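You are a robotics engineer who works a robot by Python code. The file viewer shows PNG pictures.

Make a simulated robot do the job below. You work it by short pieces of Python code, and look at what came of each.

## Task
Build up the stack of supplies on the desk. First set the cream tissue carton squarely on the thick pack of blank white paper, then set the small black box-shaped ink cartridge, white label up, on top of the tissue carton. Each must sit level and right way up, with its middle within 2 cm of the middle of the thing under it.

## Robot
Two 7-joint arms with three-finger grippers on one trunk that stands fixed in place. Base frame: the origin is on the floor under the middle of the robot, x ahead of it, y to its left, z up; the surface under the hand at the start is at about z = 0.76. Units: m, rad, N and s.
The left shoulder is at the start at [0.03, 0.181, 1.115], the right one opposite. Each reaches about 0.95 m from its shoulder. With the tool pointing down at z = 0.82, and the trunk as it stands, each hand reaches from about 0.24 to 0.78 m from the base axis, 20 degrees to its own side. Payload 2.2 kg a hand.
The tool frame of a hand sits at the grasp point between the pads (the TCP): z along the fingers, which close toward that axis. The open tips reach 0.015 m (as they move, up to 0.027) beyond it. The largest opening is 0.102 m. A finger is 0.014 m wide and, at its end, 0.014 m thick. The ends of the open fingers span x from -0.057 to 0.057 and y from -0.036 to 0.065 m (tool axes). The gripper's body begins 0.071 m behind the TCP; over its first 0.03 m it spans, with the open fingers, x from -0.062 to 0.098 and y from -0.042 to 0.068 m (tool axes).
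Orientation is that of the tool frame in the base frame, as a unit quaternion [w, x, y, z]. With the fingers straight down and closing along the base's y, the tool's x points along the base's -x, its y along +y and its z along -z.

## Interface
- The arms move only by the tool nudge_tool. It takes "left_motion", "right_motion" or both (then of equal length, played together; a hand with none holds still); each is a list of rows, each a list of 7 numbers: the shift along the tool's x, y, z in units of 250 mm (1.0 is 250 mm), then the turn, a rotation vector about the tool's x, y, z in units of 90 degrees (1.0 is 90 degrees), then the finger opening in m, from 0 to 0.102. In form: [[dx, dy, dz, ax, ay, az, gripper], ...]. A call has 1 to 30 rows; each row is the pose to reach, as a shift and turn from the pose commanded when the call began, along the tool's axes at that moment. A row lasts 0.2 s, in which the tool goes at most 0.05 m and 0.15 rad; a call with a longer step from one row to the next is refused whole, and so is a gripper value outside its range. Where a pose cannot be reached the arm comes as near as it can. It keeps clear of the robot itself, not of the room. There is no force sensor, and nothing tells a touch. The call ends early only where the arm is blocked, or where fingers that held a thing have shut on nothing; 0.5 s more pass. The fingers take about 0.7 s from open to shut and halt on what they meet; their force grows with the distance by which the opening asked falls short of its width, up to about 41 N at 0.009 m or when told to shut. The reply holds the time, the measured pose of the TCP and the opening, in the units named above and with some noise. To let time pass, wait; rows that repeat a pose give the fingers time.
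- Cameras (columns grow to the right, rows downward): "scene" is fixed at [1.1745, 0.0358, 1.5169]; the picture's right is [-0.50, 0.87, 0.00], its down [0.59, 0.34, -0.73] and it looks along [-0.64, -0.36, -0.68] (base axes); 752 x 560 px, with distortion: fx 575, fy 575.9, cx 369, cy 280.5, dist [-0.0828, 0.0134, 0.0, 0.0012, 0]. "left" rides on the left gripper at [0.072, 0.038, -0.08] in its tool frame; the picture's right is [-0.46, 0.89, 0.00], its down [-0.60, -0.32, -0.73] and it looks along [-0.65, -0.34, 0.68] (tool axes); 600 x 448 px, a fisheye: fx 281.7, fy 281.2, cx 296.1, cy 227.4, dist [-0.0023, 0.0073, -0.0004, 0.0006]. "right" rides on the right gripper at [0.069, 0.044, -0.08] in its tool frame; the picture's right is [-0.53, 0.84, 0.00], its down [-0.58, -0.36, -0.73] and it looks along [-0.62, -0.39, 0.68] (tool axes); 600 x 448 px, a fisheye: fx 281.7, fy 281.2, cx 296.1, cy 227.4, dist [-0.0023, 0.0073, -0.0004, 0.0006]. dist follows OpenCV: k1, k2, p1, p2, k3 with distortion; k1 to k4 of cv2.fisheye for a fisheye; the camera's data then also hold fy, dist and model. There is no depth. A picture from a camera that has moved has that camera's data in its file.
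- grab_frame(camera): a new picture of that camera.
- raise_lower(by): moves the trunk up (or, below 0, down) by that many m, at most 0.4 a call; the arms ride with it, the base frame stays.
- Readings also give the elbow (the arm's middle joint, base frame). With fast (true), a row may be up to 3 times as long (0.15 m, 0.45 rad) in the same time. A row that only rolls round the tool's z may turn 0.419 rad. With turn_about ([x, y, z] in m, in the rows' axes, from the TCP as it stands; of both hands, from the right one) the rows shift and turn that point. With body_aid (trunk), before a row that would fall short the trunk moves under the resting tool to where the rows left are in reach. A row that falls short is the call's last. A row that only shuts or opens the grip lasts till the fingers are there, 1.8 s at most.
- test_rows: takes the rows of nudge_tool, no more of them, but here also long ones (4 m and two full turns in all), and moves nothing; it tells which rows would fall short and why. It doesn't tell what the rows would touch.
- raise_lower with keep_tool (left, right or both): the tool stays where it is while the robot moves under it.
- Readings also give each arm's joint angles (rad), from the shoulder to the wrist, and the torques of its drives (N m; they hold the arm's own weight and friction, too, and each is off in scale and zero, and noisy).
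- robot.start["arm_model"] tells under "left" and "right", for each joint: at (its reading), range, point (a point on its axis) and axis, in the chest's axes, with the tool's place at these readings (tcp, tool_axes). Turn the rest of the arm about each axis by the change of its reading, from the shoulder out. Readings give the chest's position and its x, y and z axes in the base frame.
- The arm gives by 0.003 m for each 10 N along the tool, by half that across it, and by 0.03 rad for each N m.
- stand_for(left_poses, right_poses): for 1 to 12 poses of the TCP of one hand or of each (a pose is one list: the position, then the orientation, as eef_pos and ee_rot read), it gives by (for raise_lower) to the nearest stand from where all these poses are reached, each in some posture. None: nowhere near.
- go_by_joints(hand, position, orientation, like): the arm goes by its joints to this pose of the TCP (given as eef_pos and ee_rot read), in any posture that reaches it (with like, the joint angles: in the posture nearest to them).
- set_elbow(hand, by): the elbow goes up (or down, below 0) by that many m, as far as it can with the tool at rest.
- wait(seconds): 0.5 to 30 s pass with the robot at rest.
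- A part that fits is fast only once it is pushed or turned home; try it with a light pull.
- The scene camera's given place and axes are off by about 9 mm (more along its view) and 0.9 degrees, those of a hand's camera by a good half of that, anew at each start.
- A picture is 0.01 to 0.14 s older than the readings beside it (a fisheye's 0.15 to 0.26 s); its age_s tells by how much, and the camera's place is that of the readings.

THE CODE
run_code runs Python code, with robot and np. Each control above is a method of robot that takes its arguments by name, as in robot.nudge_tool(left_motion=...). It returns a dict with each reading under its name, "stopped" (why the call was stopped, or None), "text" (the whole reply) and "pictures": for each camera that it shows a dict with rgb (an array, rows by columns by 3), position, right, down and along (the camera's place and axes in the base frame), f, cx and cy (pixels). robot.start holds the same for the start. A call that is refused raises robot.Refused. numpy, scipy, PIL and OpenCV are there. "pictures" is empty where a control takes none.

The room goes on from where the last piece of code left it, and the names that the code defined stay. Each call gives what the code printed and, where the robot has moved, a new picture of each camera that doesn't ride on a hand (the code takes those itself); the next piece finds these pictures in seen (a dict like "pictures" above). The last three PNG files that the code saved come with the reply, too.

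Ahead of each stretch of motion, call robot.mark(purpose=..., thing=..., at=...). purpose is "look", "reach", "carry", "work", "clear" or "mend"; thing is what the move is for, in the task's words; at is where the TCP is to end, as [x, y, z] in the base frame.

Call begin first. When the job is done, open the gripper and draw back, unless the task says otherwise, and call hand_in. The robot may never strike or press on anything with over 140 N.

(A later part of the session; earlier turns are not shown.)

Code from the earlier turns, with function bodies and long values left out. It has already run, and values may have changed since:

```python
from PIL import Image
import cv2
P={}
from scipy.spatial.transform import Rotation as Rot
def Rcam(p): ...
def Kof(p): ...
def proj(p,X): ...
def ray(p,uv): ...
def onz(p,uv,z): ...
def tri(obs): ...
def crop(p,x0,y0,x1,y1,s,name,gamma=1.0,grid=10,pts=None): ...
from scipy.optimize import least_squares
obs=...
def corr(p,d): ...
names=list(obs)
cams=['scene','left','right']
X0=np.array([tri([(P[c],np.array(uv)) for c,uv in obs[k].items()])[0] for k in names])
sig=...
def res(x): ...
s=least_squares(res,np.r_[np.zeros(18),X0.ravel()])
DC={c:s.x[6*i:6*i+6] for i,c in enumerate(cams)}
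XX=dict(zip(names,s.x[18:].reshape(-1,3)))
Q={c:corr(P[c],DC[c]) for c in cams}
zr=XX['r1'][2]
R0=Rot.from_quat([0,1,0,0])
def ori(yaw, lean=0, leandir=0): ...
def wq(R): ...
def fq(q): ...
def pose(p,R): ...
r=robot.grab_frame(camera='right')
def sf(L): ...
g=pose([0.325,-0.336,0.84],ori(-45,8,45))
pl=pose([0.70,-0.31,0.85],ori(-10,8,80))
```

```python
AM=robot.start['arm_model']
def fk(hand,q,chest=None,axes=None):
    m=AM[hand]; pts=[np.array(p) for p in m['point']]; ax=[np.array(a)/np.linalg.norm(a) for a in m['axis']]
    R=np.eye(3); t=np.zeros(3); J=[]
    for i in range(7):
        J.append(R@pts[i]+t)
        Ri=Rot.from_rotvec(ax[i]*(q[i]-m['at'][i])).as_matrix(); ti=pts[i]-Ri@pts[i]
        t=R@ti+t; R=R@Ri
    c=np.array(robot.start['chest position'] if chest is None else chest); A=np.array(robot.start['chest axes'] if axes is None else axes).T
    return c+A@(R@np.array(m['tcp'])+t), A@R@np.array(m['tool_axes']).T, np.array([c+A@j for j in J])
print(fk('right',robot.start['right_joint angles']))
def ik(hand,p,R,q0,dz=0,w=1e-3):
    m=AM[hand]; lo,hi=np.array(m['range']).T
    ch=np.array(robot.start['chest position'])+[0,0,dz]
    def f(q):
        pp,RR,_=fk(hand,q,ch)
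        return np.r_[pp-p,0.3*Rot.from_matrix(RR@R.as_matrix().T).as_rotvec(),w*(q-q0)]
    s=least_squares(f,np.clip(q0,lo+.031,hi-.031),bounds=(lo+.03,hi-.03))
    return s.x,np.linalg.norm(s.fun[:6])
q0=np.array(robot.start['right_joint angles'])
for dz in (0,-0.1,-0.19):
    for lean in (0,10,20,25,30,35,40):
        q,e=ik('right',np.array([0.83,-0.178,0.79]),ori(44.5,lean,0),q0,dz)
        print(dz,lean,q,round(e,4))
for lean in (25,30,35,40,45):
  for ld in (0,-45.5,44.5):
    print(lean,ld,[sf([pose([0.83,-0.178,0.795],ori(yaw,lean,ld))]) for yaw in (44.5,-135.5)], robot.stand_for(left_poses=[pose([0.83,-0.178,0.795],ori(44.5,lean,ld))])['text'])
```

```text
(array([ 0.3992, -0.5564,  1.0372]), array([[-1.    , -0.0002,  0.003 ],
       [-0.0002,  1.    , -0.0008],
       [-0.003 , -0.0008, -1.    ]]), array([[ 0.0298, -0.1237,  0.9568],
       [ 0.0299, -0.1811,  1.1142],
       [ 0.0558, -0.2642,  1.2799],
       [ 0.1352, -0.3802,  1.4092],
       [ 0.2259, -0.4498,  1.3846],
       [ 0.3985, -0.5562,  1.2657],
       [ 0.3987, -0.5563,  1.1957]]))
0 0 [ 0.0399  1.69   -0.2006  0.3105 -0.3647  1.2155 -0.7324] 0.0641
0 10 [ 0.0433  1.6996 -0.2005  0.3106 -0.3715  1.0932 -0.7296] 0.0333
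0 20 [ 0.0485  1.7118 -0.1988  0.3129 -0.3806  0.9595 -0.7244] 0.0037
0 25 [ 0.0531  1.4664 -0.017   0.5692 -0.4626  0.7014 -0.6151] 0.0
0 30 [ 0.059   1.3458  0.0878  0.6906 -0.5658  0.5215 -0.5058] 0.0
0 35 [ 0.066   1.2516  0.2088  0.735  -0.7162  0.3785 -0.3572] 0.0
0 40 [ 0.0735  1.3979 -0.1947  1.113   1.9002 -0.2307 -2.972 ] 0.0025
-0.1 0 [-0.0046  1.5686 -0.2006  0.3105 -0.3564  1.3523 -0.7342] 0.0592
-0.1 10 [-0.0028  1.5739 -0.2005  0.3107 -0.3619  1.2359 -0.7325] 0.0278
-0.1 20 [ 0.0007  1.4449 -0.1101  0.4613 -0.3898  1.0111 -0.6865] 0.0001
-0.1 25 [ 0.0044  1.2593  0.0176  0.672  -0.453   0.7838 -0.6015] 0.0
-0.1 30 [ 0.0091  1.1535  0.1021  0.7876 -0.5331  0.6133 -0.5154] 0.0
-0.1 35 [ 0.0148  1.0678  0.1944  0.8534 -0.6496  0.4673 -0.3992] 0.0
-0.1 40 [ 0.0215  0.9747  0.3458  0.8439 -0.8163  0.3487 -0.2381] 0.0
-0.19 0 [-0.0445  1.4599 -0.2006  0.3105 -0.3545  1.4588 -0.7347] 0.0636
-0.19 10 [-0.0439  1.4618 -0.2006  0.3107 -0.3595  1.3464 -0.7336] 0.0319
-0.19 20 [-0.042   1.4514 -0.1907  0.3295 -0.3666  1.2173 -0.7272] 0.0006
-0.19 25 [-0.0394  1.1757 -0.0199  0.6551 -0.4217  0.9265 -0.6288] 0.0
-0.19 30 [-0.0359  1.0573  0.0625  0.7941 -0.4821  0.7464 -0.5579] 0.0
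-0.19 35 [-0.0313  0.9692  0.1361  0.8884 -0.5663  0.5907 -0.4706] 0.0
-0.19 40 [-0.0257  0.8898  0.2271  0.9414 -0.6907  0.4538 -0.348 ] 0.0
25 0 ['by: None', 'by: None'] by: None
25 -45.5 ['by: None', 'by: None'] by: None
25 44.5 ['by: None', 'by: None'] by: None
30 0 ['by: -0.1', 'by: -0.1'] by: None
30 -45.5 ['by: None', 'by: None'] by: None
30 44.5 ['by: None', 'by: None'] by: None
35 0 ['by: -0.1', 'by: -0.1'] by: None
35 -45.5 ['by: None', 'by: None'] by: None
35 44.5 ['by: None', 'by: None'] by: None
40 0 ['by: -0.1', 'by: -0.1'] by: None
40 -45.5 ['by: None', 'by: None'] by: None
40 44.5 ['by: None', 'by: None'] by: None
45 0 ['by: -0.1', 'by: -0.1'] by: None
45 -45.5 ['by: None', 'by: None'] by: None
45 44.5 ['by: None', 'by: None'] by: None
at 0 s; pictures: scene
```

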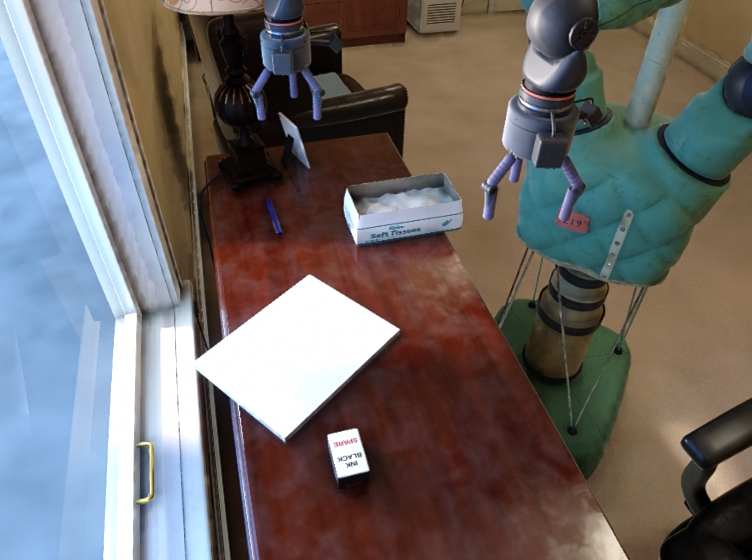

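```python
print(sf([pose([0.32,-0.34,0.93],ori(-45,8,45)),g,pl,pose([0.70,-0.31,0.92],ori(-10,8,80)),pose([0.83,-0.178,0.795],ori(44.5,30,0)),pose([0.69,-0.359,0.84],ori(-100,40,-10)),pose([0.69,-0.359,0.84],ori(20,40,-10))]))
for dz in (-0.1,-0.13):
  for lean,ld in ((35,44.5),(40,44.5),(45,44.5),(50,44.5),(35,30),(35,25),(40,35)):
    for yaw in (-45.5,74.5):
        q,e=ik('right',np.array([0.835,-0.173,0.80]),ori(yaw,lean,ld),np.array([0.2,1.1,0.1,0.8,-0.3,0.8,0]),dz)
        print(dz,lean,ld,yaw,q,round(e,4))
for p,R in (([0.32,-0.34,0.93],ori(-45,8,45)),([0.325,-0.336,0.84],ori(-45,8,45)),([0.70,-0.31,0.85],ori(-10,8,80))):
    print(ik('right',np.array(p),R,q0,-0.1))
crop(P['scene'],465,80,625,235,7,'a.png',0.8)
crop(P['scene'],235,0,355,130,8,'b.png',0.7)
```

```text
by: None
-0.1 35 44.5 -45.5 [ 0.1233  1.3482 -0.045   0.5234  0.1858  0.9135  0.5109] 0.0
-0.1 35 44.5 74.5 [ 0.1232  1.3364 -0.0134  0.4989  0.1851  0.9181 -1.5823] 0.0
-0.1 40 44.5 -45.5 [0.1457 1.264  0.0222 0.6167 0.3173 0.8067 0.3907] 0.0
-0.1 40 44.5 74.5 [ 0.1456  1.2362  0.1005  0.5523  0.3132  0.8198 -1.6977] 0.0
-0.1 45 44.5 -45.5 [0.1681 1.2079 0.0811 0.6687 0.47   0.7365 0.2473] 0.0
-0.1 45 44.5 74.5 [ 0.168   1.152   0.2567  0.51    0.4515  0.7714 -1.8216] 0.0
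-0.1 50 44.5 -45.5 [0.1902 1.1637 0.1496 0.6855 0.637  0.6975 0.0893] 0.0
-0.1 50 44.5 74.5 [ 0.1901  1.0879  0.4526  0.3674  0.5794  0.7721 -1.9276] 0.0
-0.1 35 30 -45.5 [0.0914 1.1681 0.0856 0.7218 0.0561 0.6478 0.5734] 0.0
-0.1 35 30 74.5 [ 0.0914  1.1614  0.1024  0.7094  0.0558  0.65   -1.5206] 0.0
-0.1 35 25 -45.5 [ 0.0784  1.1334  0.1156  0.7576 -0.0225  0.5853  0.6327] 0.0
-0.1 35 25 74.5 [ 0.0783  1.1367  0.1067  0.7649 -0.0227  0.5836 -1.4614] 0.0
-0.1 40 35 -45.5 [0.1237 1.1455 0.1091 0.7471 0.2606 0.6114 0.3957] 0.0
-0.1 40 35 74.5 [ 0.1237  1.1103  0.205   0.6697  0.2545  0.6276 -1.6912] 0.0
-0.13 35 44.5 -45.5 [ 0.109   1.305  -0.0468  0.5342  0.1744  0.9446  0.5356] 0.0
-0.13 35 44.5 74.5 [ 0.109   1.2951 -0.0209  0.5147  0.1739  0.9481 -1.558 ] 0.0
-0.13 40 44.5 -45.5 [0.1313 1.2197 0.0169 0.6341 0.3005 0.8331 0.4219] 0.0
-0.13 40 44.5 74.5 [ 0.1312  1.1932  0.0894  0.5763  0.2973  0.8445 -1.6677] 0.0
-0.13 45 44.5 -45.5 [0.1535 1.1622 0.0728 0.6929 0.448  0.7572 0.2846] 0.0
-0.13 45 44.5 74.5 [ 0.1535  1.1092  0.2287  0.5588  0.4342  0.7854 -1.7905] 0.0
-0.13 50 44.5 -45.5 [0.1756 1.1168 0.1366 0.7187 0.6118 0.7112 0.1301] 0.0
-0.13 50 44.5 74.5 [ 0.1755  1.0362  0.4174  0.4445  0.5668  0.7727 -1.9034] 0.0
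-0.13 35 30 -45.5 [0.0767 1.1289 0.0757 0.7344 0.042  0.6835 0.5984] 0.0
-0.13 35 30 74.5 [ 0.0766  1.1241  0.0874  0.7262  0.0418  0.6849 -1.4957] 0.0
-0.13 35 25 -45.5 [ 0.0634  1.0943  0.105   0.7705 -0.0347  0.6225  0.6549] 0.0
-0.13 35 25 74.5 [ 0.0634  1.1004  0.0892  0.7827 -0.0349  0.62   -1.4392] 0.0
-0.13 40 35 -45.5 [0.1089 1.1043 0.0979 0.7655 0.2368 0.6411 0.4324] 0.0
-0.13 40 35 74.5 [ 0.1089  1.0724  0.182   0.6996  0.2325  0.6543 -1.6565] 0.0
(array([ 0.4268, -0.3119,  0.359 ,  2.1362, -0.2651,  0.7796,  0.514 ]), np.float64(1.0693310332069384e-05))
(array([ 0.4997, -0.2263,  0.5637,  2.0915, -0.3428,  0.5292,  0.5497]), np.float64(1.4036944579877683e-05))
(array([ 0.1923,  0.9769,  0.0384,  0.8321, -0.2158,  1.2361,  0.0436]), np.float64(1.316700327722374e-05))
at 0 s; pictures: scene, a.png, b.png
```

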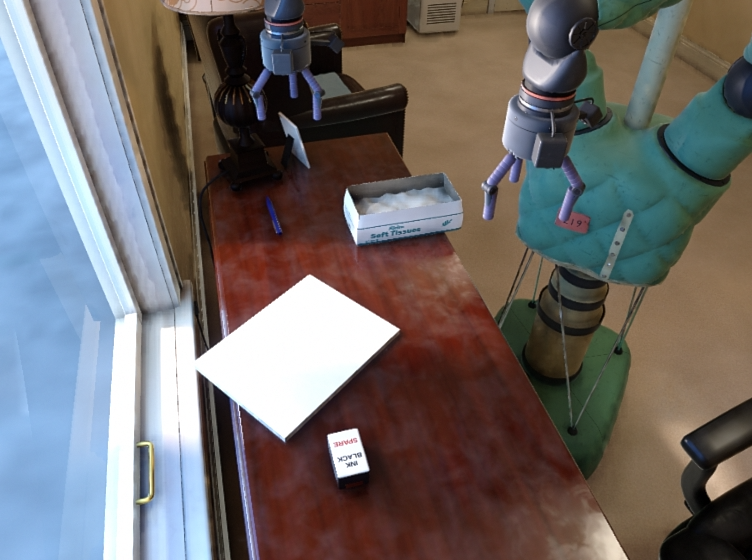

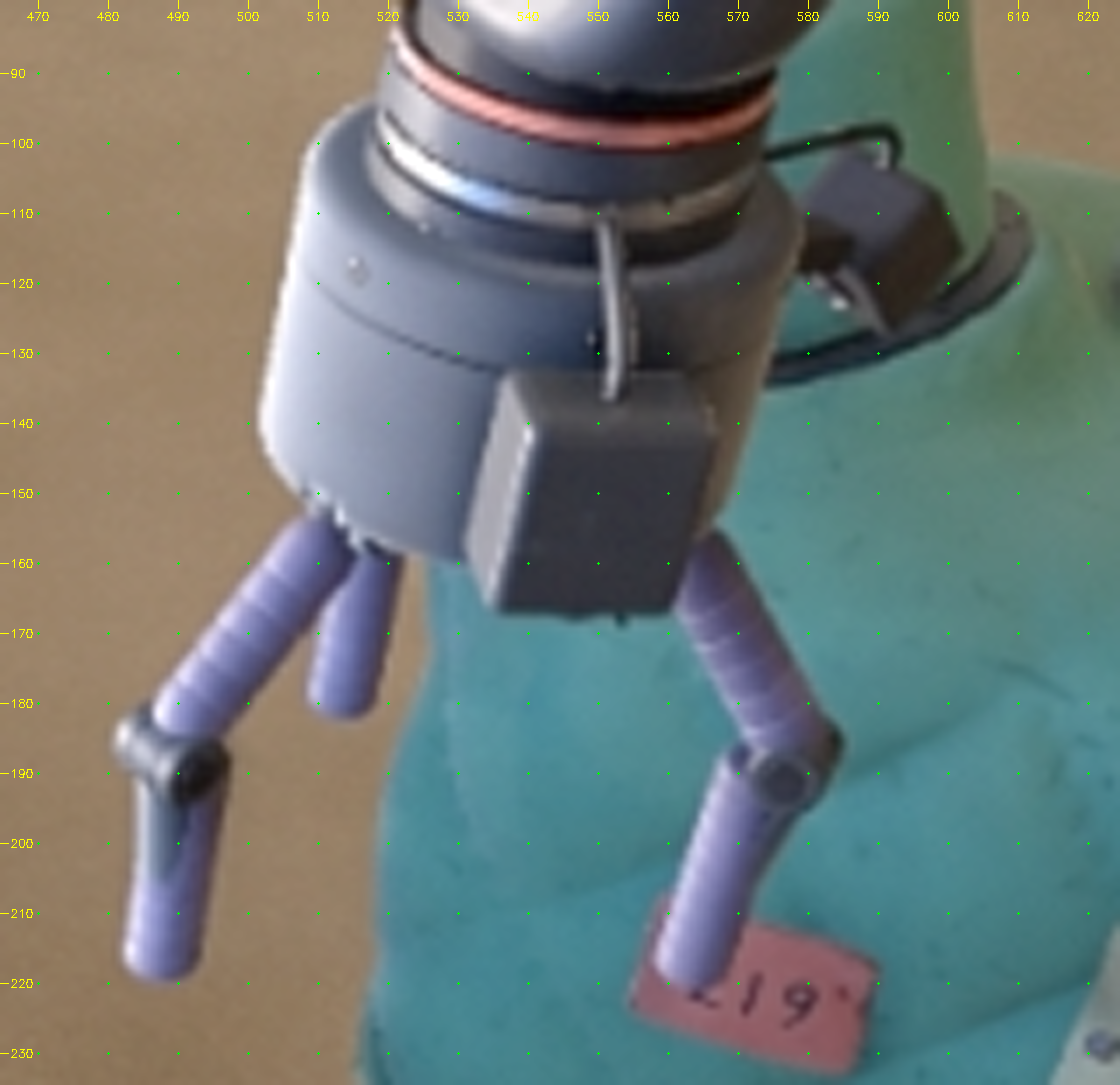

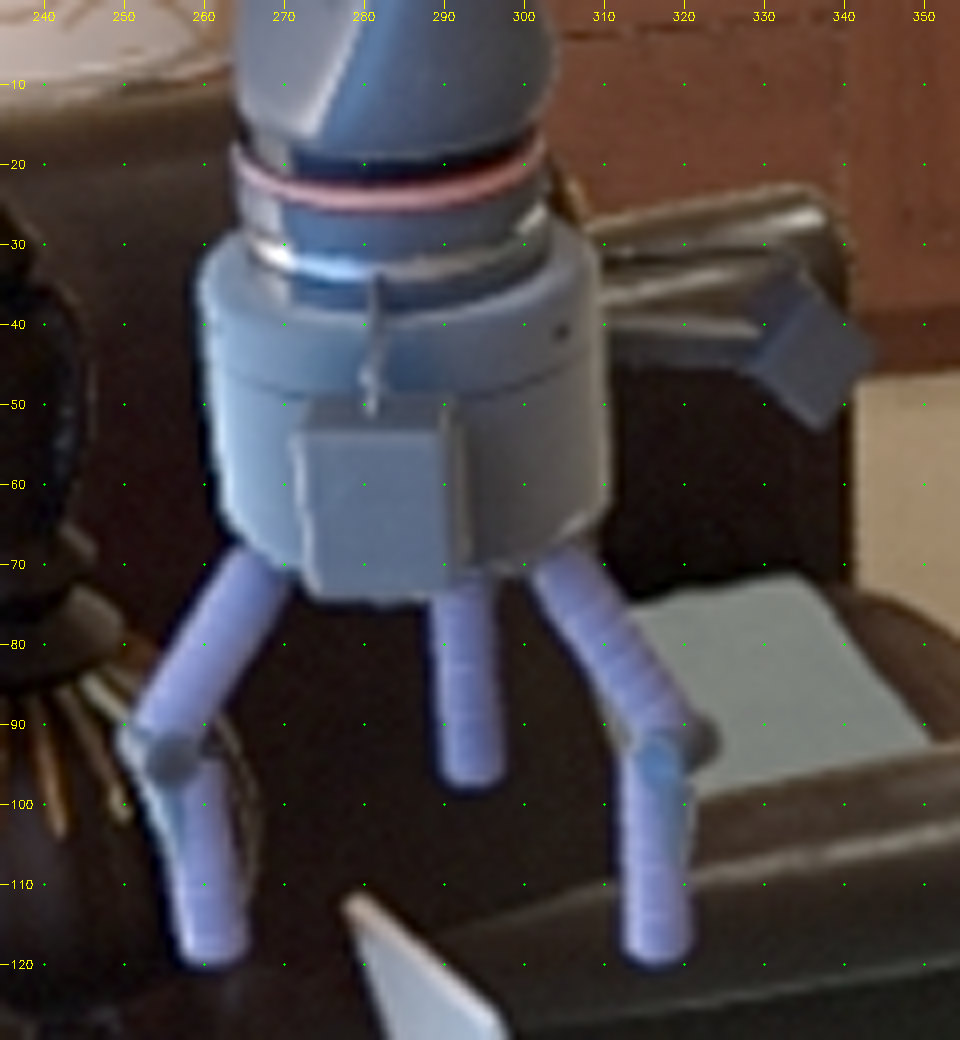

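```python
from scipy.spatial.transform import Slerp, RotationSpline
from scipy.interpolate import PchipInterpolator, CubicSpline
S={'p':np.array(robot.start['right_eef_pos']),'R':fq(robot.start['right_ee_rot']),'g':0.1}
LOG=[robot.start]
def rows_of(poses):
    out=[]
    for p,R,g_ in poses:
        d=S['R'].inv().apply(np.array(p)-S['p'])/0.25
        a=(S['R'].inv()*R).as_rotvec()/(np.pi/2)
        out.append([float(v) for v in np.r_[d,a,np.clip(g_,0,0.102)]])
    return out
def path(wps,v=0.035,w=0.11,n=None,ease=True):
    W=[(S['p'],S['R'],S['g'])]+[(np.array(p,float),R,g_) for p,R,g_ in wps]
    L=[0]
    for a,b in zip(W,W[1:]):
        L.append(L[-1]+max(np.linalg.norm(b[0]-a[0])/v,(a[1].inv()*b[1]).magnitude()/w,1e-3))
    L=np.array(L)
    fp=PchipInterpolator(L,np.array([x[0] for x in W])); fg=PchipInterpolator(L,[x[2] for x in W])
    fr=PchipInterpolator(L,np.array([(S['R'].inv()*x[1]).as_rotvec() for x in W]))
    if n is None: n=max(2,int(np.ceil(L[-1]*1.3)))
    t=np.arange(1,n+1)/n
    if ease:
        a=0.25; vm=1/(1-a)
        t=np.where(t<a,vm*t**2/(2*a),np.where(t>1-a,1-vm*(1-t)**2/(2*a),vm*(t-a/2)))
    return [(fp(s_*L[-1]),S['R']*Rot.from_rotvec(fr(s_*L[-1])),float(fg(s_*L[-1]))) for s_ in t]
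def steps(poses):
    W=[(S['p'],S['R'],0)]+poses
    return len(poses),max(np.linalg.norm(b[0]-a[0]) for a,b in zip(W,W[1:])),max((a[1].inv()*b[1]).magnitude() for a,b in zip(W,W[1:]))
def show(r):
    print('t',r['t'],'stopped',r['stopped'],'pos',np.array(r['right_eef_pos']),'err',np.array(r['right_eef_pos'])-S['p'],'roterr',(fq(r['right_ee_rot'])*S['R'].inv()).as_rotvec(),'g',r['right_gripper_width'])
    print(' q',r['right_joint angles'],'tau',r['right_joint torques'],'chest',r['chest position'])
def go(poses,**kw):
    r=robot.nudge_tool(right_motion=rows_of(poses),**kw); LOG.append(r)
    S['p'],S['R'],S['g']=np.array(poses[-1][0]),poses[-1][1],poses[-1][2]
    show(r)
    if r['stopped']:
        print(r['text']); S['p']=np.array(r['right_eef_pos']); S['R']=fq(r['right_ee_rot'])
    return r
def test(poses):
    print(steps(poses)); t=robot.test_rows(right_motion=rows_of(poses)); print(t['text']); return t
def snap(c,n=1):
    ps=[robot.grab_frame(camera=c)['pictures'][c] for i in range(n)]
    p=dict(ps[-1]); p['rgb']=np.mean([x['rgb'] for x in ps],0).round().astype(np.uint8)
    for k in ('position','right','down','along'): p[k]=np.mean([x[k] for x in ps],0)
    return p
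def save(p,name,s=2,gamma=1):
    a=(255*(p['rgb']/255.)**gamma).astype(np.uint8)
    im=Image.fromarray(a); im.resize((im.width*s,im.height*s),Image.LANCZOS).save(name)
Rg=ori(-45,8,45); zt=Rg.apply([0,0,1])
hover=np.array([0.325,-0.336,0.84])-0.075*zt
pp=path([(hover,Rg,0.055)])
t=test(pp); print(t.keys())
```

```text
(10, np.float64(0.03466664687307747), 0.1064954860823312)
every row is in reach
dict_keys(['stopped', 'text', 'every row is in reach', 'pictures'])
at 0 s; pictures: scene
```

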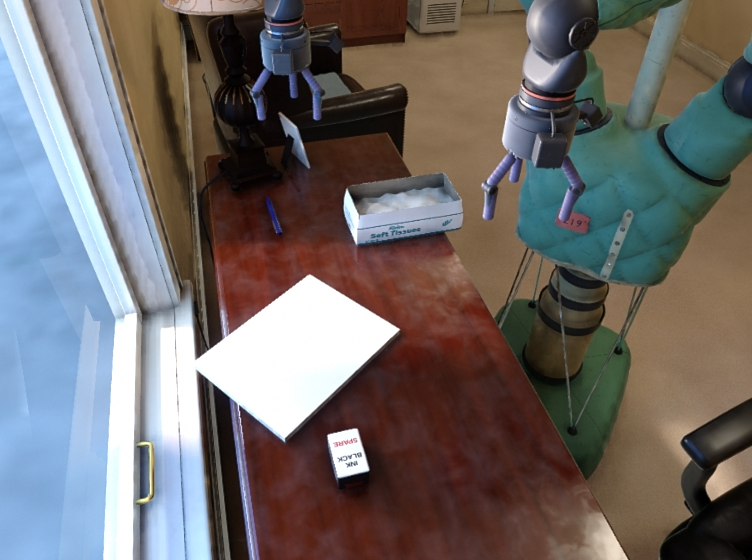

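```python
S0=snap('scene',4); L0=snap('left',4)
robot.mark(purpose='reach',thing='cream tissue carton',at=[0.325,-0.336,0.84])
r=go(pp)
R1=snap('right',4); S1=snap('scene',4); L1=snap('left',2)
save(R1,'a.png',2,0.8)
crop(S1,320,60,490,260,6,'b.png',0.8)
```

```text
t 3.4 stopped None pos [ 0.3164 -0.3432  0.9147] err [-0.0012  0.0002  0.0004] roterr [-0.0033  0.0049  0.0018] g 0.0541
 q [0.553, -0.182, 0.559, 2.124, -0.38, 0.452, 0.541] tau [-1.73, -15.97, -8.49, -2.96, 0.08, 0.05, -0.05] chest [0.0025, -0.0016, 1.1128]
at 3 s; pictures: scene, a.png, b.png
```

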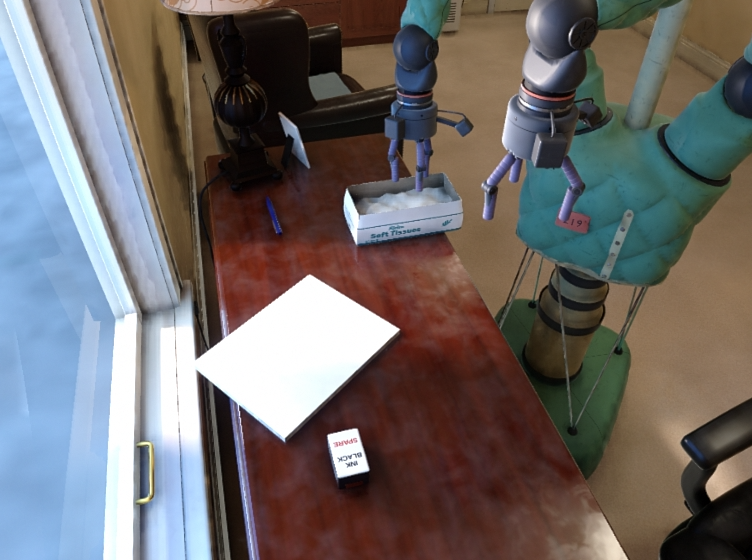

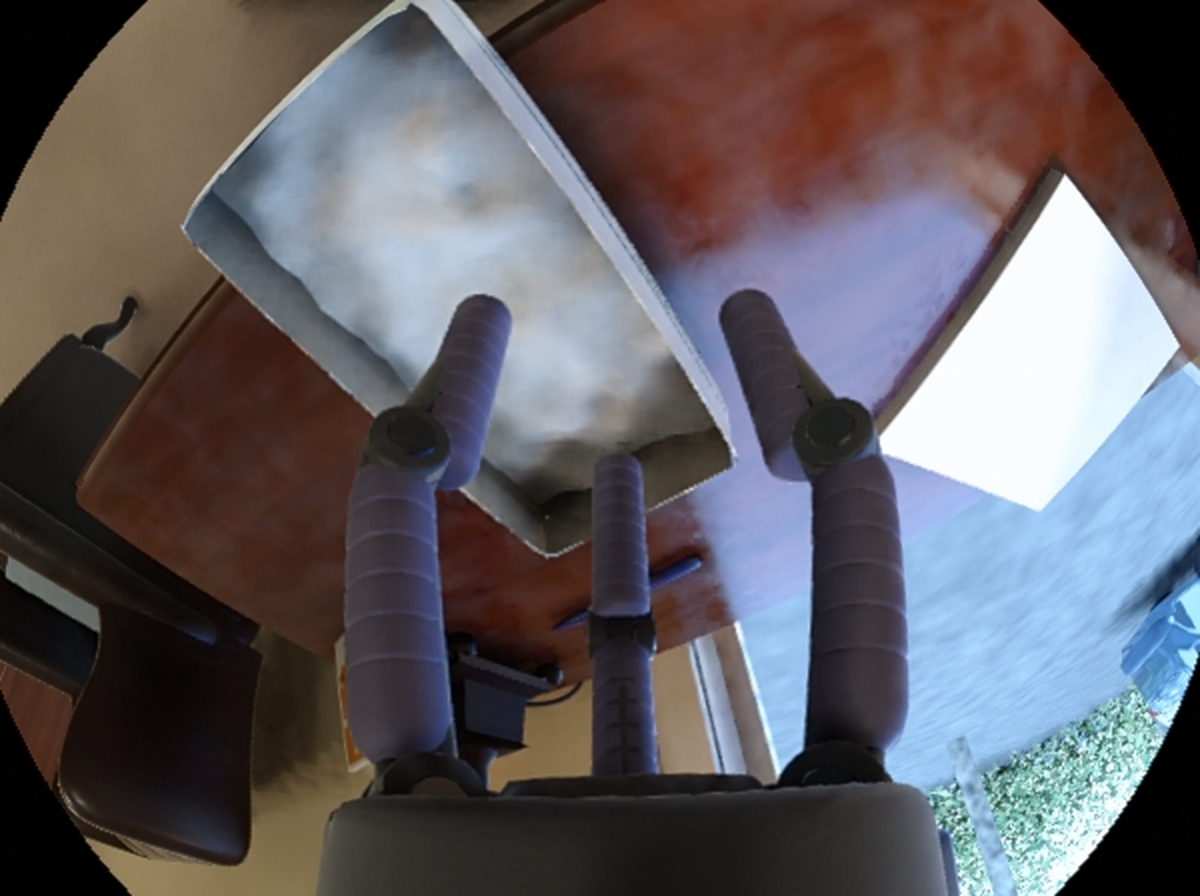

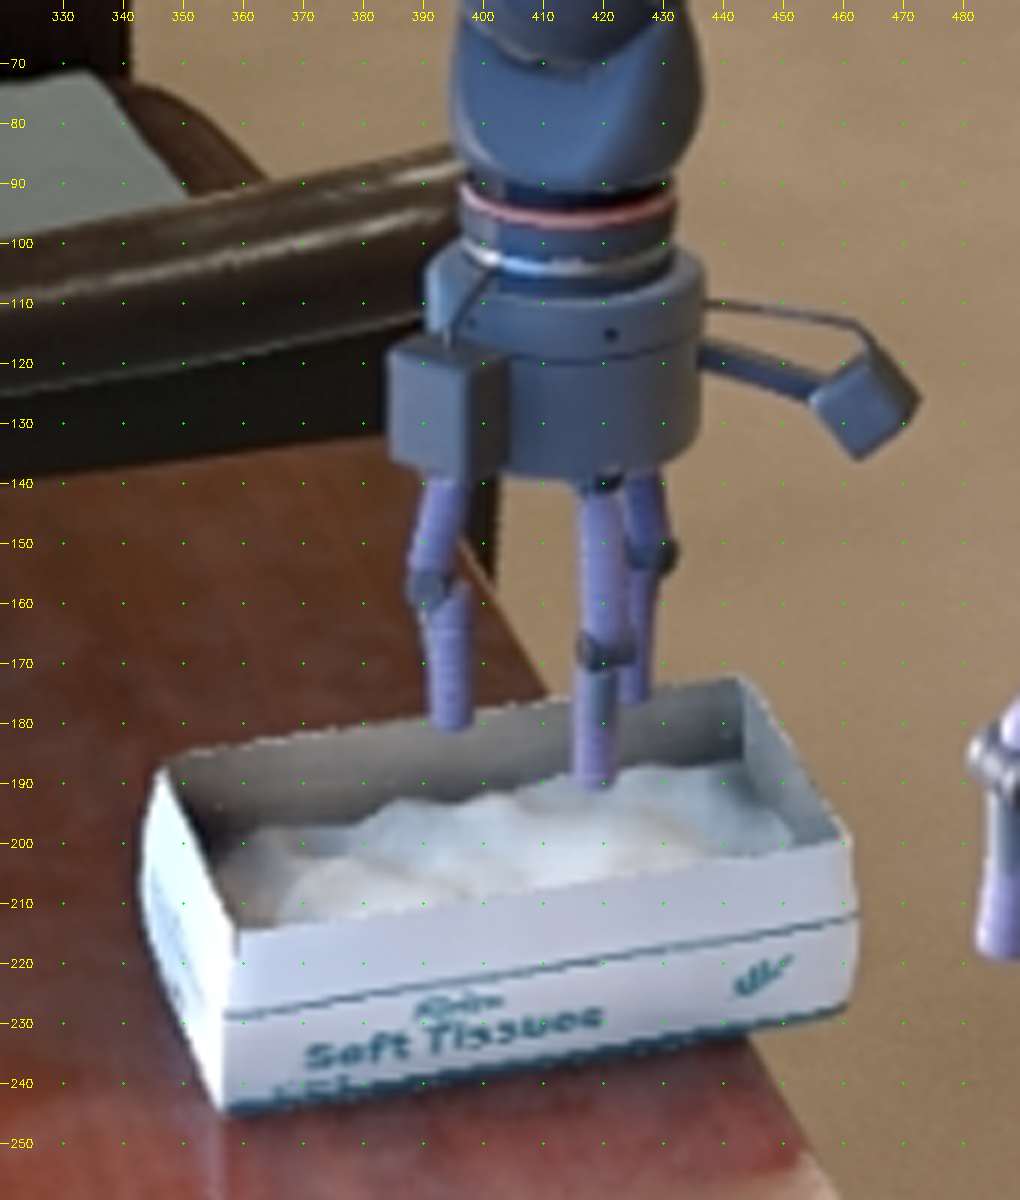

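```python
crop(R1,80,0,280,160,7,'a.png',0.9)
crop(R1,220,120,400,290,7,'b.png',0.7)
crop(R1,420,70,600,265,6,'c.png',0.9)
```

```text
at 3 s; pictures: a.png, b.png, c.png
```

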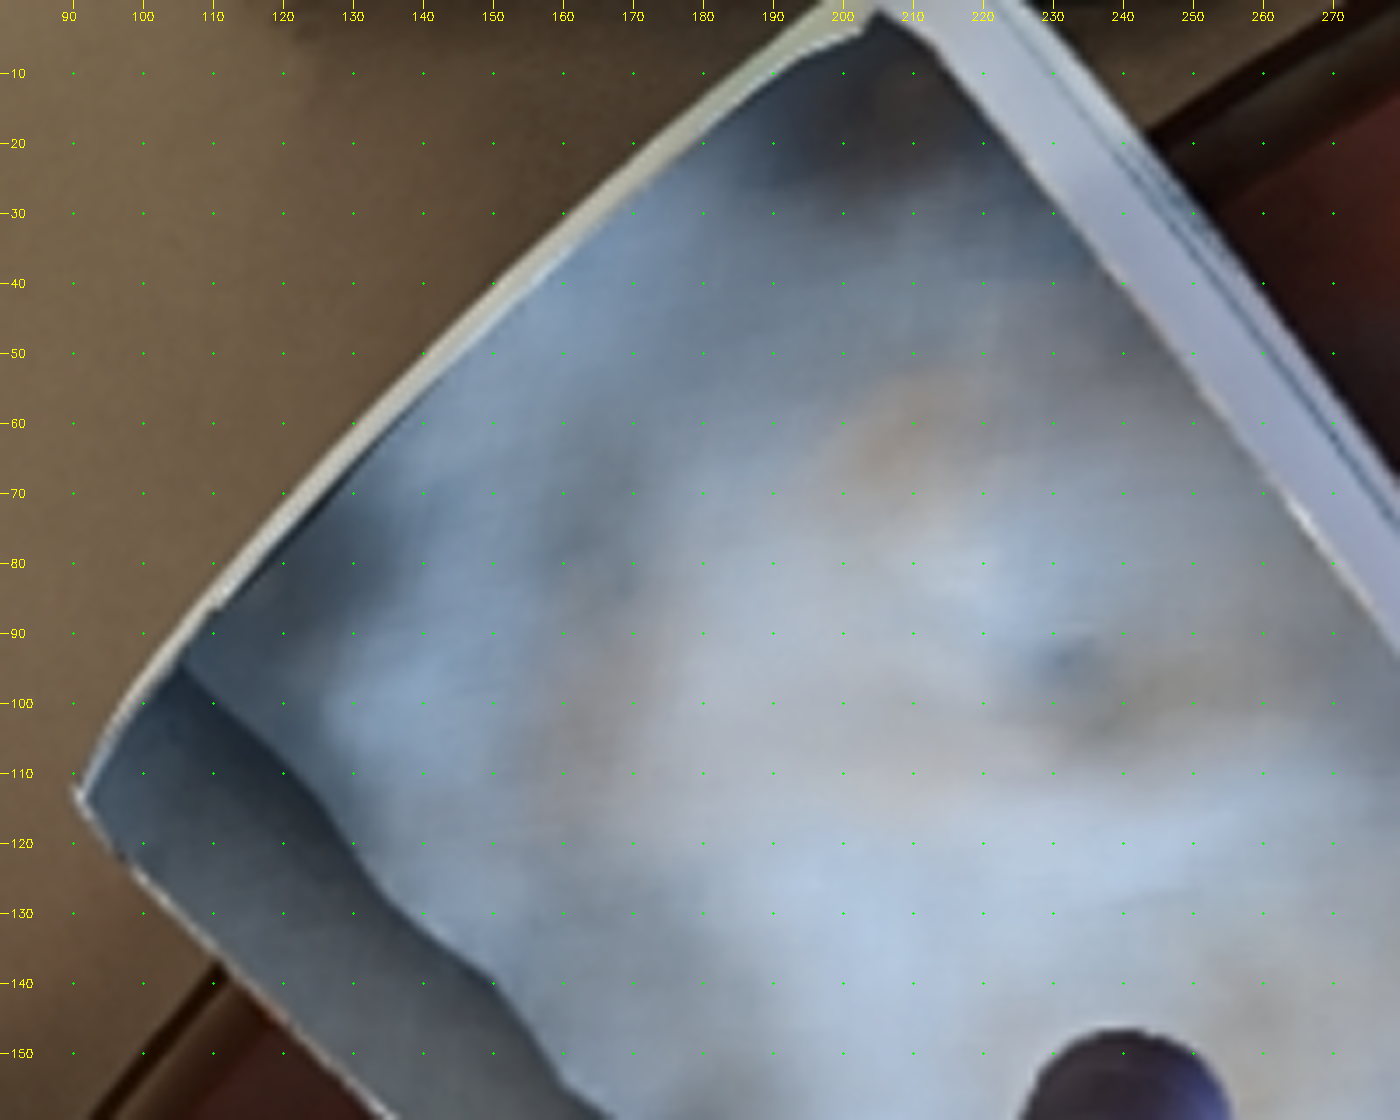

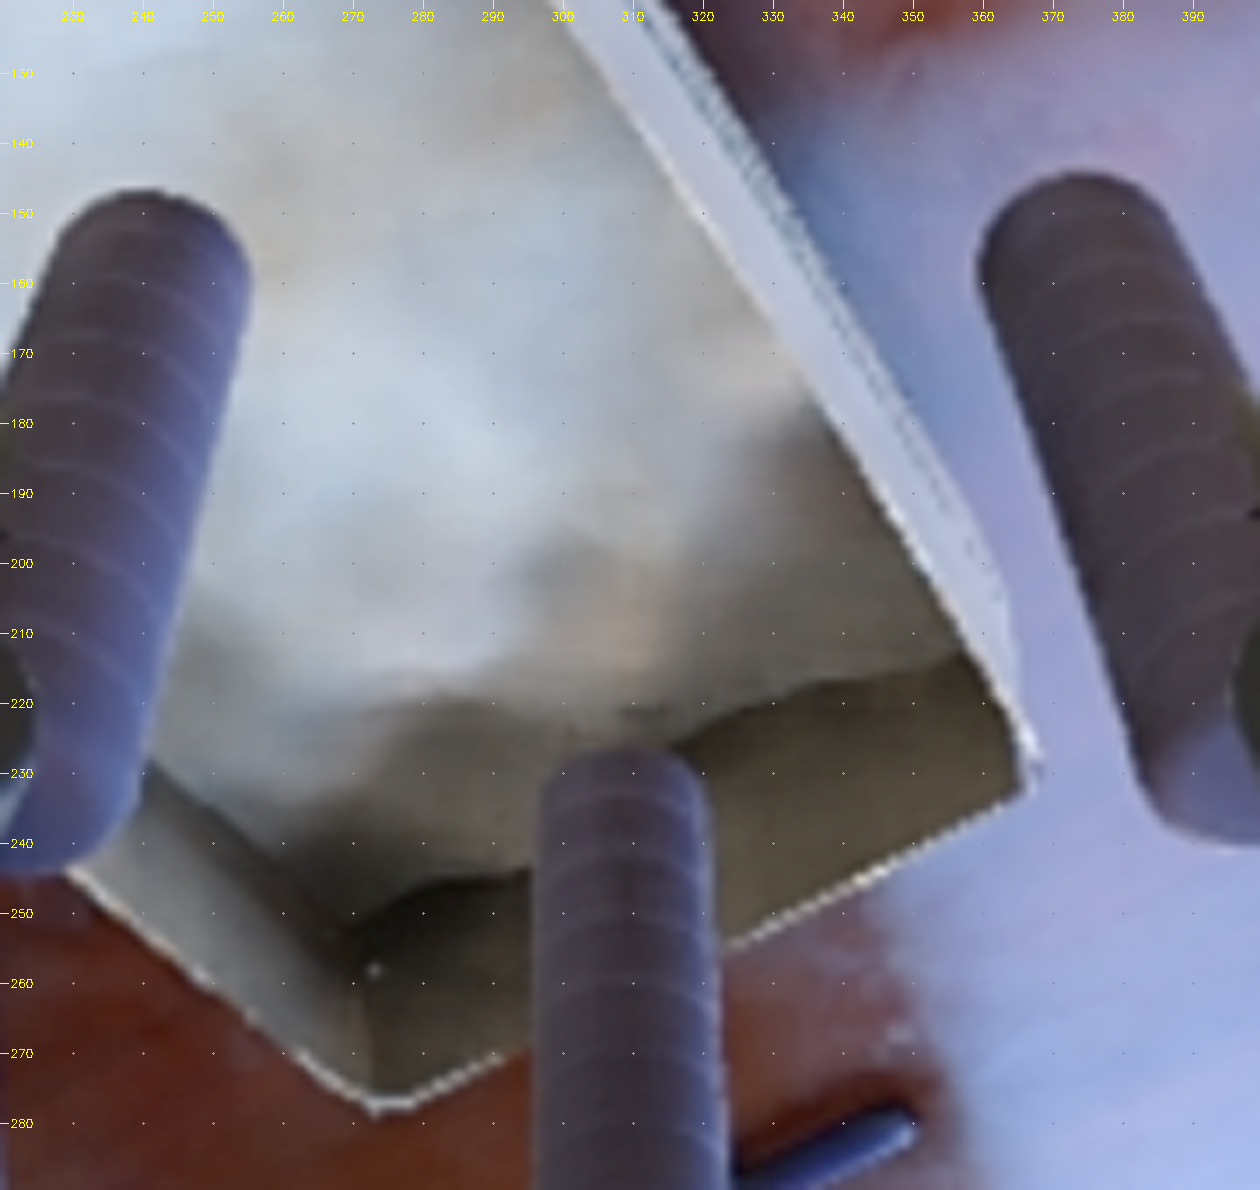

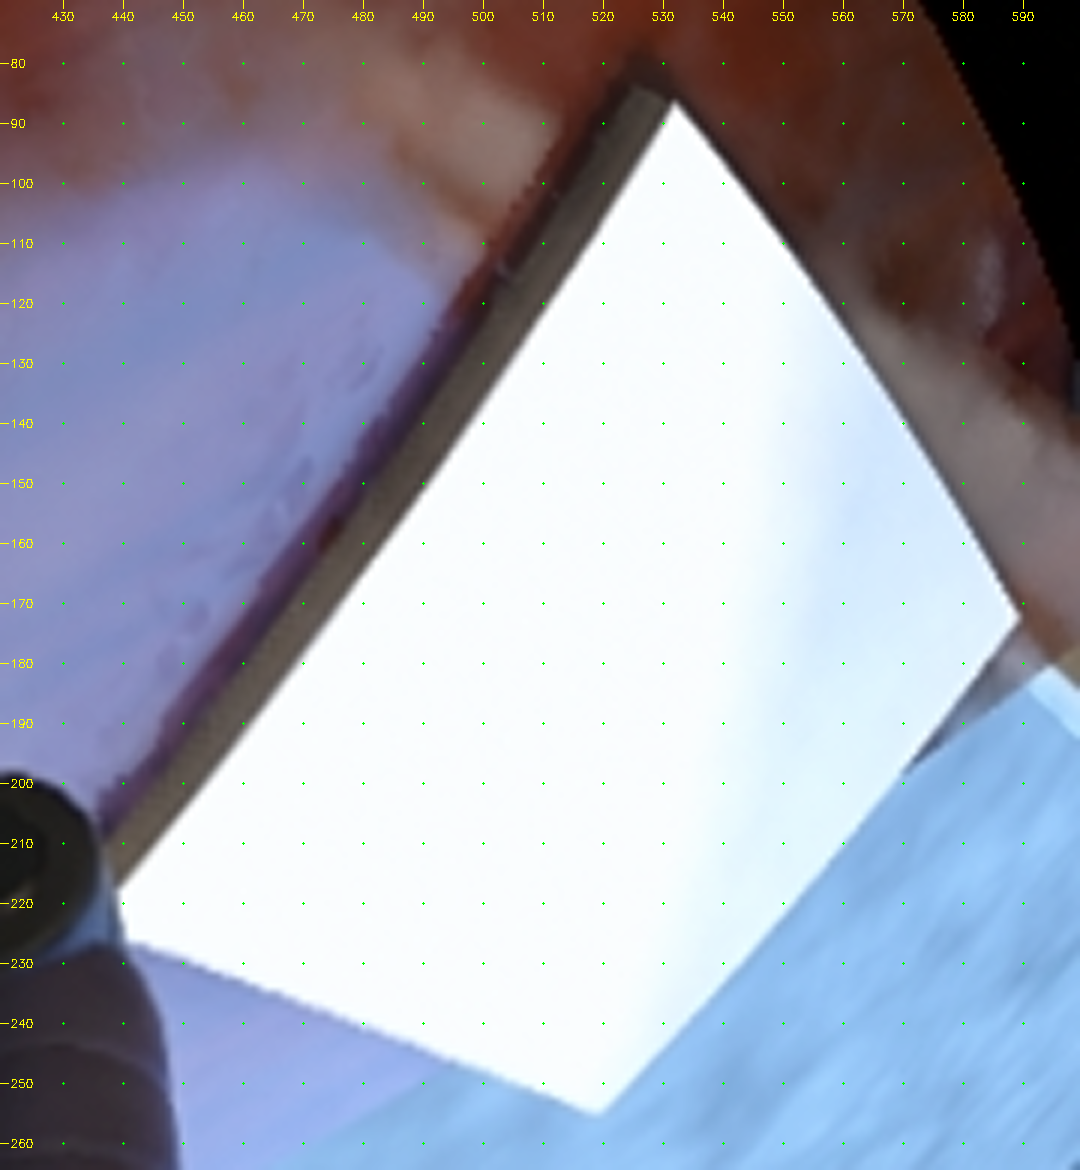

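```python
V={'scene':(P['scene'],'scene'),'left':(L0,'left'),'right':(P['right'],'right'),'R1':(R1,'right')}
obs['B']['R1']=(532,86); obs['C']['R1']=(589.6,172.3); obs['D']['R1']=(519.3,255.5); obs['A']['R1']=(433.5,223.7)
obs['r1']['R1']=(368,231); obs['r2']['R1']=(274,279)
obs['r3']={'scene':(443,172),'R1':(90.5,113.5)}
obs['r4']={'scene':(461,199.3),'R1':(205.5,0.5)}
obs['Bb']={'scene':(399.5,333),'R1':(525.5,83),'right':(538.5,85.5)}
obs['b1']['R1']=(358,194)
def tipz(g_): 
    r=g_/2+0.007; return 0.027-(0.05-np.sqrt(0.05**2-(r-0.025)**2))
def tips(g_):
    r=g_/2+0.007; z=tipz(g_)
    return np.array([[0,r,z],[0.866*r,-r/2,z],[-0.866*r,-r/2,z]])
def tipsW(rd,h='right'):
    return np.array(rd[h+'_eef_pos'])+fq(rd[h+'_ee_rot']).apply(tips(rd[h+'_gripper_width']))
known=[]
for X,uv in zip(tipsW(robot.start,'left'),[(563,217.5),(513.5,178.5),(487.5,216)]): known.append(('scene',X,uv,1.0))
for X,uv in zip(tipsW(robot.start,'right'),[(316.5,117.7),(293.5,95.7),(261,117.7)]): known.append(('scene',X,uv,1.0))
for X,uv in zip(tipsW(LOG[1]),[(418.7,188.7),(424.3,175),(394.5,179.2)]): known.append(('scene',X,uv,1.0))
for X,uv in zip(tipsW(LOG[1]),[(374,156),(240.5,158.5),(308.5,233)]): known.append(('R1',X,uv,2.5))
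groups=[['A','B','C','D'],['c1','c2','c3','c4'],['r1','r2','r3','r4']]
def bundle():
    global DC,XX,Q
    names=list(obs); vs=[v for v in V if V[v][1]!='scene']
    X0=np.array([tri([(V[c][0],np.array(uv)) for c,uv in obs[k].items()])[0] for k in names])
    def un(x):
        D={c:x[6*i:6*i+6] for i,c in enumerate(cams)}
        E={v:x[18+6*i:24+6*i] for i,v in enumerate(vs)}
        X=dict(zip(names,x[18+6*len(vs):].reshape(-1,3)))
        return D,E,X,{v:corr(V[v][0],D[V[v][1]]+E.get(v,0)) for v in V}
    def res(x):
        D,E,X,Q=un(x)
        r=[D[c]/sig[c] for c in cams]+[E[v]/np.r_[[.0007]*3,[.002]*3] for v in vs]
        for k in names:
            for c,uv in obs[k].items(): r.append((proj(Q[c],X[k])[0]-uv)/(1.2 if k[0] in 'rlb' else 0.6))
        for c,Xk,uv,sg in known: r.append((proj(Q[c],Xk)[0]-uv)/sg)
        for g in groups:
            z=np.array([X[k][2] for k in g]); r.append((z-z.mean())/0.0007)
        return np.concatenate(r)
    s=least_squares(res,np.r_[np.zeros(18+6*len(vs)),X0.ravel()],loss='soft_l1',f_scale=2)
    DC,E,XX,Q=un(s.x); print(s.cost,DC)
    for k in names: print(k,XX[k],{c:np.round(proj(Q[c],XX[k])[0]-uv,1).tolist() for c,uv in obs[k].items()})
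    print([(c,np.round(proj(Q[c],Xk)[0]-uv,1).tolist()) for c,Xk,uv,sg in known])
bundle()
for a,b in ['AB','BC','CD','DA',('c1','c2'),('c2','c3'),('r1','r2'),('r2','r3'),('r3','r4'),('r4','r1')]:
    d=XX[b]-XX[a]; print(a,b,np.linalg.norm(d),np.degrees(np.arctan2(d[1],d[0])))
zr=np.mean([XX[k][2] for k in groups[2]]); cc=np.mean([XX[k] for k in groups[2]],0); print(cc)
for uv in [(225,22),(245,47),(265,72),(279,92),(298,120),(316,145),(334,173),(349,197),(363,220)]: 
    X=onz(Q['R1'],uv,zr); print(X,(X-cc)@[.7071,-.7071,0],(X-cc)@[.7071,.7071,0])
```

```text
21.96364653598981 {'scene': array([ 0.0095,  0.005 , -0.0031,  0.0122, -0.0034,  0.0058]), 'left': array([-0.0009,  0.    ,  0.0087, -0.0002, -0.0001, -0.0047]), 'right': array([-0.0039, -0.0017, -0.0043, -0.001 ,  0.0012,  0.0048])}
A [ 0.5348 -0.4443  0.7701] {'scene': [0.2, 0.3], 'right': [-0.1, -0.3], 'R1': [0.2, 0.5]}
B [ 0.572  -0.2307  0.7701] {'scene': [-0.0, -0.1], 'left': [0.0, 0.3], 'right': [0.1, -0.1], 'R1': [-0.1, -0.1]}
C [ 0.8474 -0.278   0.7704] {'scene': [-0.0, 0.2], 'left': [-0.2, -0.0], 'right': [0.1, -0.1], 'R1': [-0.2, -0.1]}
D [ 0.8114 -0.491   0.7701] {'left': [-0.1, -0.4], 'right': [0.1, 0.4], 'R1': [0.1, -0.0]}
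c1 [ 0.822  -0.2193  0.7948] {'scene': [0.2, 0.2], 'left': [-0.2, -0.1], 'right': [-0.4, 0.1]}
c2 [ 0.7902 -0.1872  0.7944] {'scene': [-0.2, -0.1], 'left': [-0.0, -0.2], 'right': [0.6, 0.2]}
c3 [ 0.8406 -0.1382  0.7943] {'scene': [-0.2, -0.3], 'left': [0.4, 0.3], 'right': [0.0, -0.3]}
c4 [ 0.8724 -0.1694  0.7948] {'scene': [0.1, 0.1], 'left': [-0.1, -0.0], 'right': [-0.4, -0.1]}
r1 [ 0.4007 -0.4138  0.8333] {'scene': [0.1, 0.2], 'left': [0.4, -1.2], 'right': [0.1, 0.3], 'R1': [-0.1, 0.7]}
r2 [ 0.3299 -0.486   0.8332] {'scene': [-0.3, -1.2], 'left': [0.6, -0.3], 'R1': [0.1, -0.1]}
l1 [ 0.4076 -0.4143  0.8021] {'scene': [-0.1, -0.2], 'left': [0.2, -0.1]}
b1 [ 0.4117 -0.4157  0.7657] {'scene': [-1.1, -1.4], 'left': [-0.6, 3.0], 'R1': [-0.3, -3.4]}
r3 [ 0.1791 -0.3343  0.8333] {'scene': [-0.1, 0.2], 'R1': [-0.0, -0.0]}
r4 [ 0.2521 -0.2625  0.8333] {'scene': [-0.7, -0.1], 'R1': [-0.0, -0.2]}
Bb [ 0.5723 -0.2309  0.7591] {'scene': [0.0, -0.1], 'R1': [-0.0, -0.1], 'right': [-0.0, 0.1]}
[('scene', [0.1, -0.9]), ('scene', [-0.1, 0.8]), ('scene', [0.8, 0.3]), ('scene', [-0.3, -0.4]), ('scene', [-0.2, 0.4]), ('scene', [0.5, -0.1]), ('scene', [-0.2, 0.2]), ('scene', [-0.2, 0.3]), ('scene', [1.0, 0.4]), ('R1', [-2.0, 0.3]), ('R1', [1.4, 0.8]), ('R1', [-0.4, 0.3])]
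A B 0.21680347485014548 80.11328013304023
B C 0.2794420989689446 -9.736139007697627
C D 0.21605625041531734 -99.59891655103165
D A 0.28053011878193473 170.41649698487
c1 c2 0.04521174463272973 134.80425295612386
c2 c3 0.07036005393597589 44.214375274799345
r1 r2 0.10110225374261299 -134.38786100519022
r2 r3 0.21398104477163038 134.82172020814707
r3 r4 0.1023108731371794 44.516464238273066
r4 r1 0.2120447504903841 -45.50706482435482
[ 0.2904 -0.3742  0.8333]
[ 0.2648 -0.2742  0.8333] -0.0888268193801959 0.0525010505024702
[ 0.2781 -0.2875  0.8333] -0.06999738031143436 0.052579468152593296
[ 0.2919 -0.3007  0.8333] -0.05091633419458112 0.053003331360102185
[ 0.3023 -0.3116  0.8333] -0.035848694046346594 0.0526430755677333
[ 0.3176 -0.3276  0.8333] -0.01376564982972437 0.05212807457090743
[ 0.3333 -0.3427  0.8333] 0.008109484806804707 0.05253057296891687
[ 0.3519 -0.3619  0.8333] 0.03475526038758808 0.052164892123780573
[ 0.3702 -0.3806  0.8333] 0.060936911589997506 0.05187249411097246
[ 0.3907 -0.4015  0.8333] 0.09020895011556344 0.05159843678607034
at 3 s; pictures: none, as the robot has not moved
```

```python
ea=np.array([np.cos(np.radians(-45.3)),np.sin(np.radians(-45.3)),0]); eb=np.array([-ea[1],ea[0],0])
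def loc(X): return np.array([(X-cc)@ea,(X-cc)@eb,X[2]])
def onplane(p,uv,X0,n):
    d=ray(p,uv); return p['position']+d*((X0-p['position'])@n)/(d@n)
# teal line: as ray slopes in the (b,z) plane from three cameras
for v,uvs in (('R1',[(240,23.5),(260,47),(279,73),(320,134),(340,165)]),('scene',[(370,227.3),(410,221),(450,214.2)]),('left',[(69.3,20),(70,60),(72.8,100)])):
    for z in (0.797,0.802):
        print(v,z,[np.round(loc(onz(Q[v],uv,z))[:2],4).tolist() for uv in uvs])
for uv in [(105,94),(125,114),(135,128),(150,140),(160,154),(185,174),(203,192),(241,229),(258,242)]:
    print('far wall tissue',loc(onplane(Q['R1'],uv,cc-0.055*eb,eb)))
for uv in [(365,197.5),(377,197),(386,193),(394,193),(403,191.7),(413,188.5),(428,187),(442,186.5)]:
    print('far wall tissue scene',loc(onplane(Q['scene'],uv,cc-0.055*eb,eb)))
def ortho(p,c,e1,e2,z,h1,h2,res=0.0004):
    a,b=np.meshgrid(np.arange(-h1,h1,res),np.arange(h2,-h2,-res))
    X=c*[1,1,0]+a[...,None]*e1+b[...,None]*e2+[0,0,z]
    uv=proj(p,X.reshape(-1,3)).reshape(*a.shape,2).astype(np.float32)
    return cv2.remap(p['rgb'],uv[...,0],uv[...,1],cv2.INTER_CUBIC)
Sq=corr(S0,DC['scene'])
rowsI=[np.hstack([ortho(p,cc,ea,eb,z,0.115,0.06,0.0005) for p in (Q['R1'],Sq,Q['left'])]) for z in (0.795,0.803,0.811,0.819)]
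a=np.vstack(rowsI).astype(float); Image.fromarray(np.clip((a-70)*1.8,0,255).astype(np.uint8)).save('a.png')
```

```text
R1 0.797 [[-0.0844, 0.0555], [-0.0625, 0.0567], [-0.0391, 0.0567], [0.0198, 0.0565], [0.0547, 0.0568]]
R1 0.802 [[-0.0843, 0.0559], [-0.0629, 0.057], [-0.04, 0.0571], [0.0174, 0.0568], [0.0515, 0.0571]]
scene 0.797 [[0.0826, 0.0498], [-0.0015, 0.0503], [-0.0888, 0.0489]]
scene 0.802 [[0.0843, 0.0559], [0.0008, 0.0563], [-0.0859, 0.055]]
left 0.797 [[-0.0466, 0.0507], [0.0143, 0.0507], [0.0809, 0.05]]
left 0.802 [[-0.0475, 0.0549], [0.0126, 0.055], [0.0782, 0.0543]]
far wall tissue [-0.1136 -0.055   0.7964]
far wall tissue [-0.0897 -0.055   0.7956]
far wall tissue [-0.0755 -0.055   0.7996]
far wall tissue [-0.0593 -0.055   0.7962]
far wall tissue [-0.0453 -0.055   0.8006]
far wall tissue [-0.0166 -0.055   0.7956]
far wall tissue [ 0.0068 -0.055   0.7964]
far wall tissue [ 0.0608 -0.055   0.7982]
far wall tissue [ 0.0883 -0.055   0.7945]
far wall tissue scene [ 0.0656 -0.055   0.7944]
far wall tissue scene [ 0.0389 -0.055   0.791 ]
far wall tissue scene [ 0.0188 -0.055   0.7979]
far wall tissue scene [ 0.0007 -0.055   0.7948]
far wall tissue scene [-0.0197 -0.055   0.7947]
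far wall tissue scene [-0.0423 -0.055   0.7992]
far wall tissue scene [-0.0769 -0.055   0.7973]
far wall tissue scene [-0.11   -0.055   0.7931]
at 3 s; pictures: a.png
```

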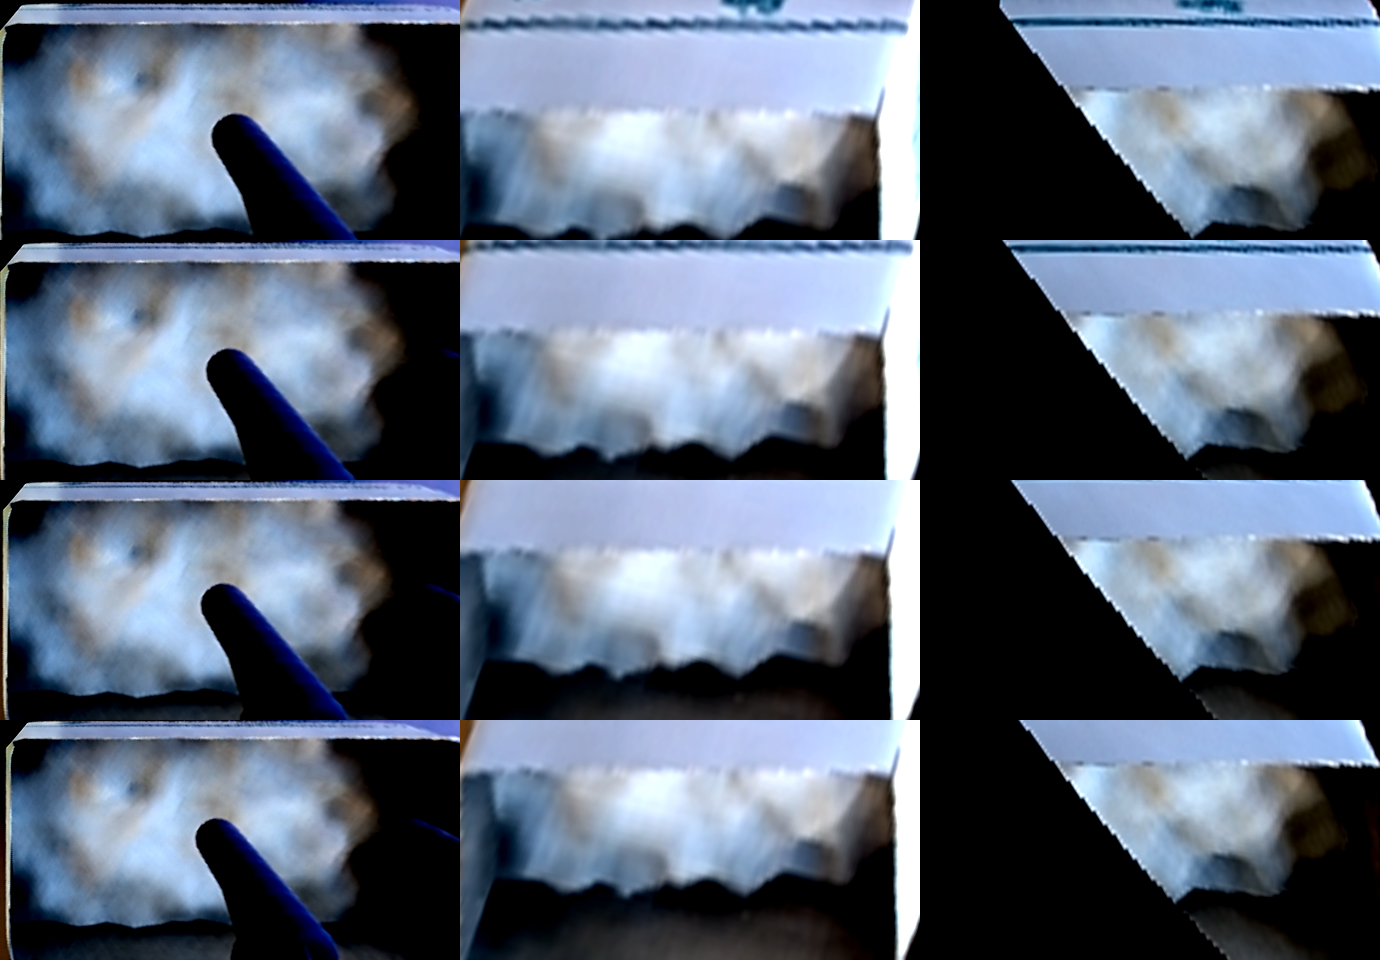

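```python
Rg=ori(-45.3,7.5,44.7); zt=Rg.apply([0,0,1])
grasp=cc*[1,1,0]+0.0495*eb+[0,0,0.837]; print(grasp)
robot.mark(purpose='reach',thing='cream tissue carton',at=grasp.tolist())
pp=path([(grasp-0.014*zt,Rg,0.042)],n=6); print(steps(pp))
r=go(pp)
R2=snap('right',2); S2=snap('scene',3)
save(R2,'a.png',2,0.8)
crop(S2,320,90,490,260,6,'b.png',0.8)
```

```text
[ 0.3256 -0.3393  0.837 ]
(6, np.float64(0.01417862209453168), 0.002261538302453071)
t 5.0 stopped None pos [ 0.3232 -0.3408  0.8517] err [-0.0011 -0.0002  0.0008] roterr [ 0.0013 -0.0001 -0.0012] g 0.041
 q [0.586, -0.075, 0.702, 2.021, -0.545, 0.311, 0.693] tau [-1.59, -18.06, -8.43, -2.5, 0.06, -0.04, -0.07] chest [0.0026, -0.0016, 1.1128]
at 5 s; pictures: scene, a.png, b.png
```

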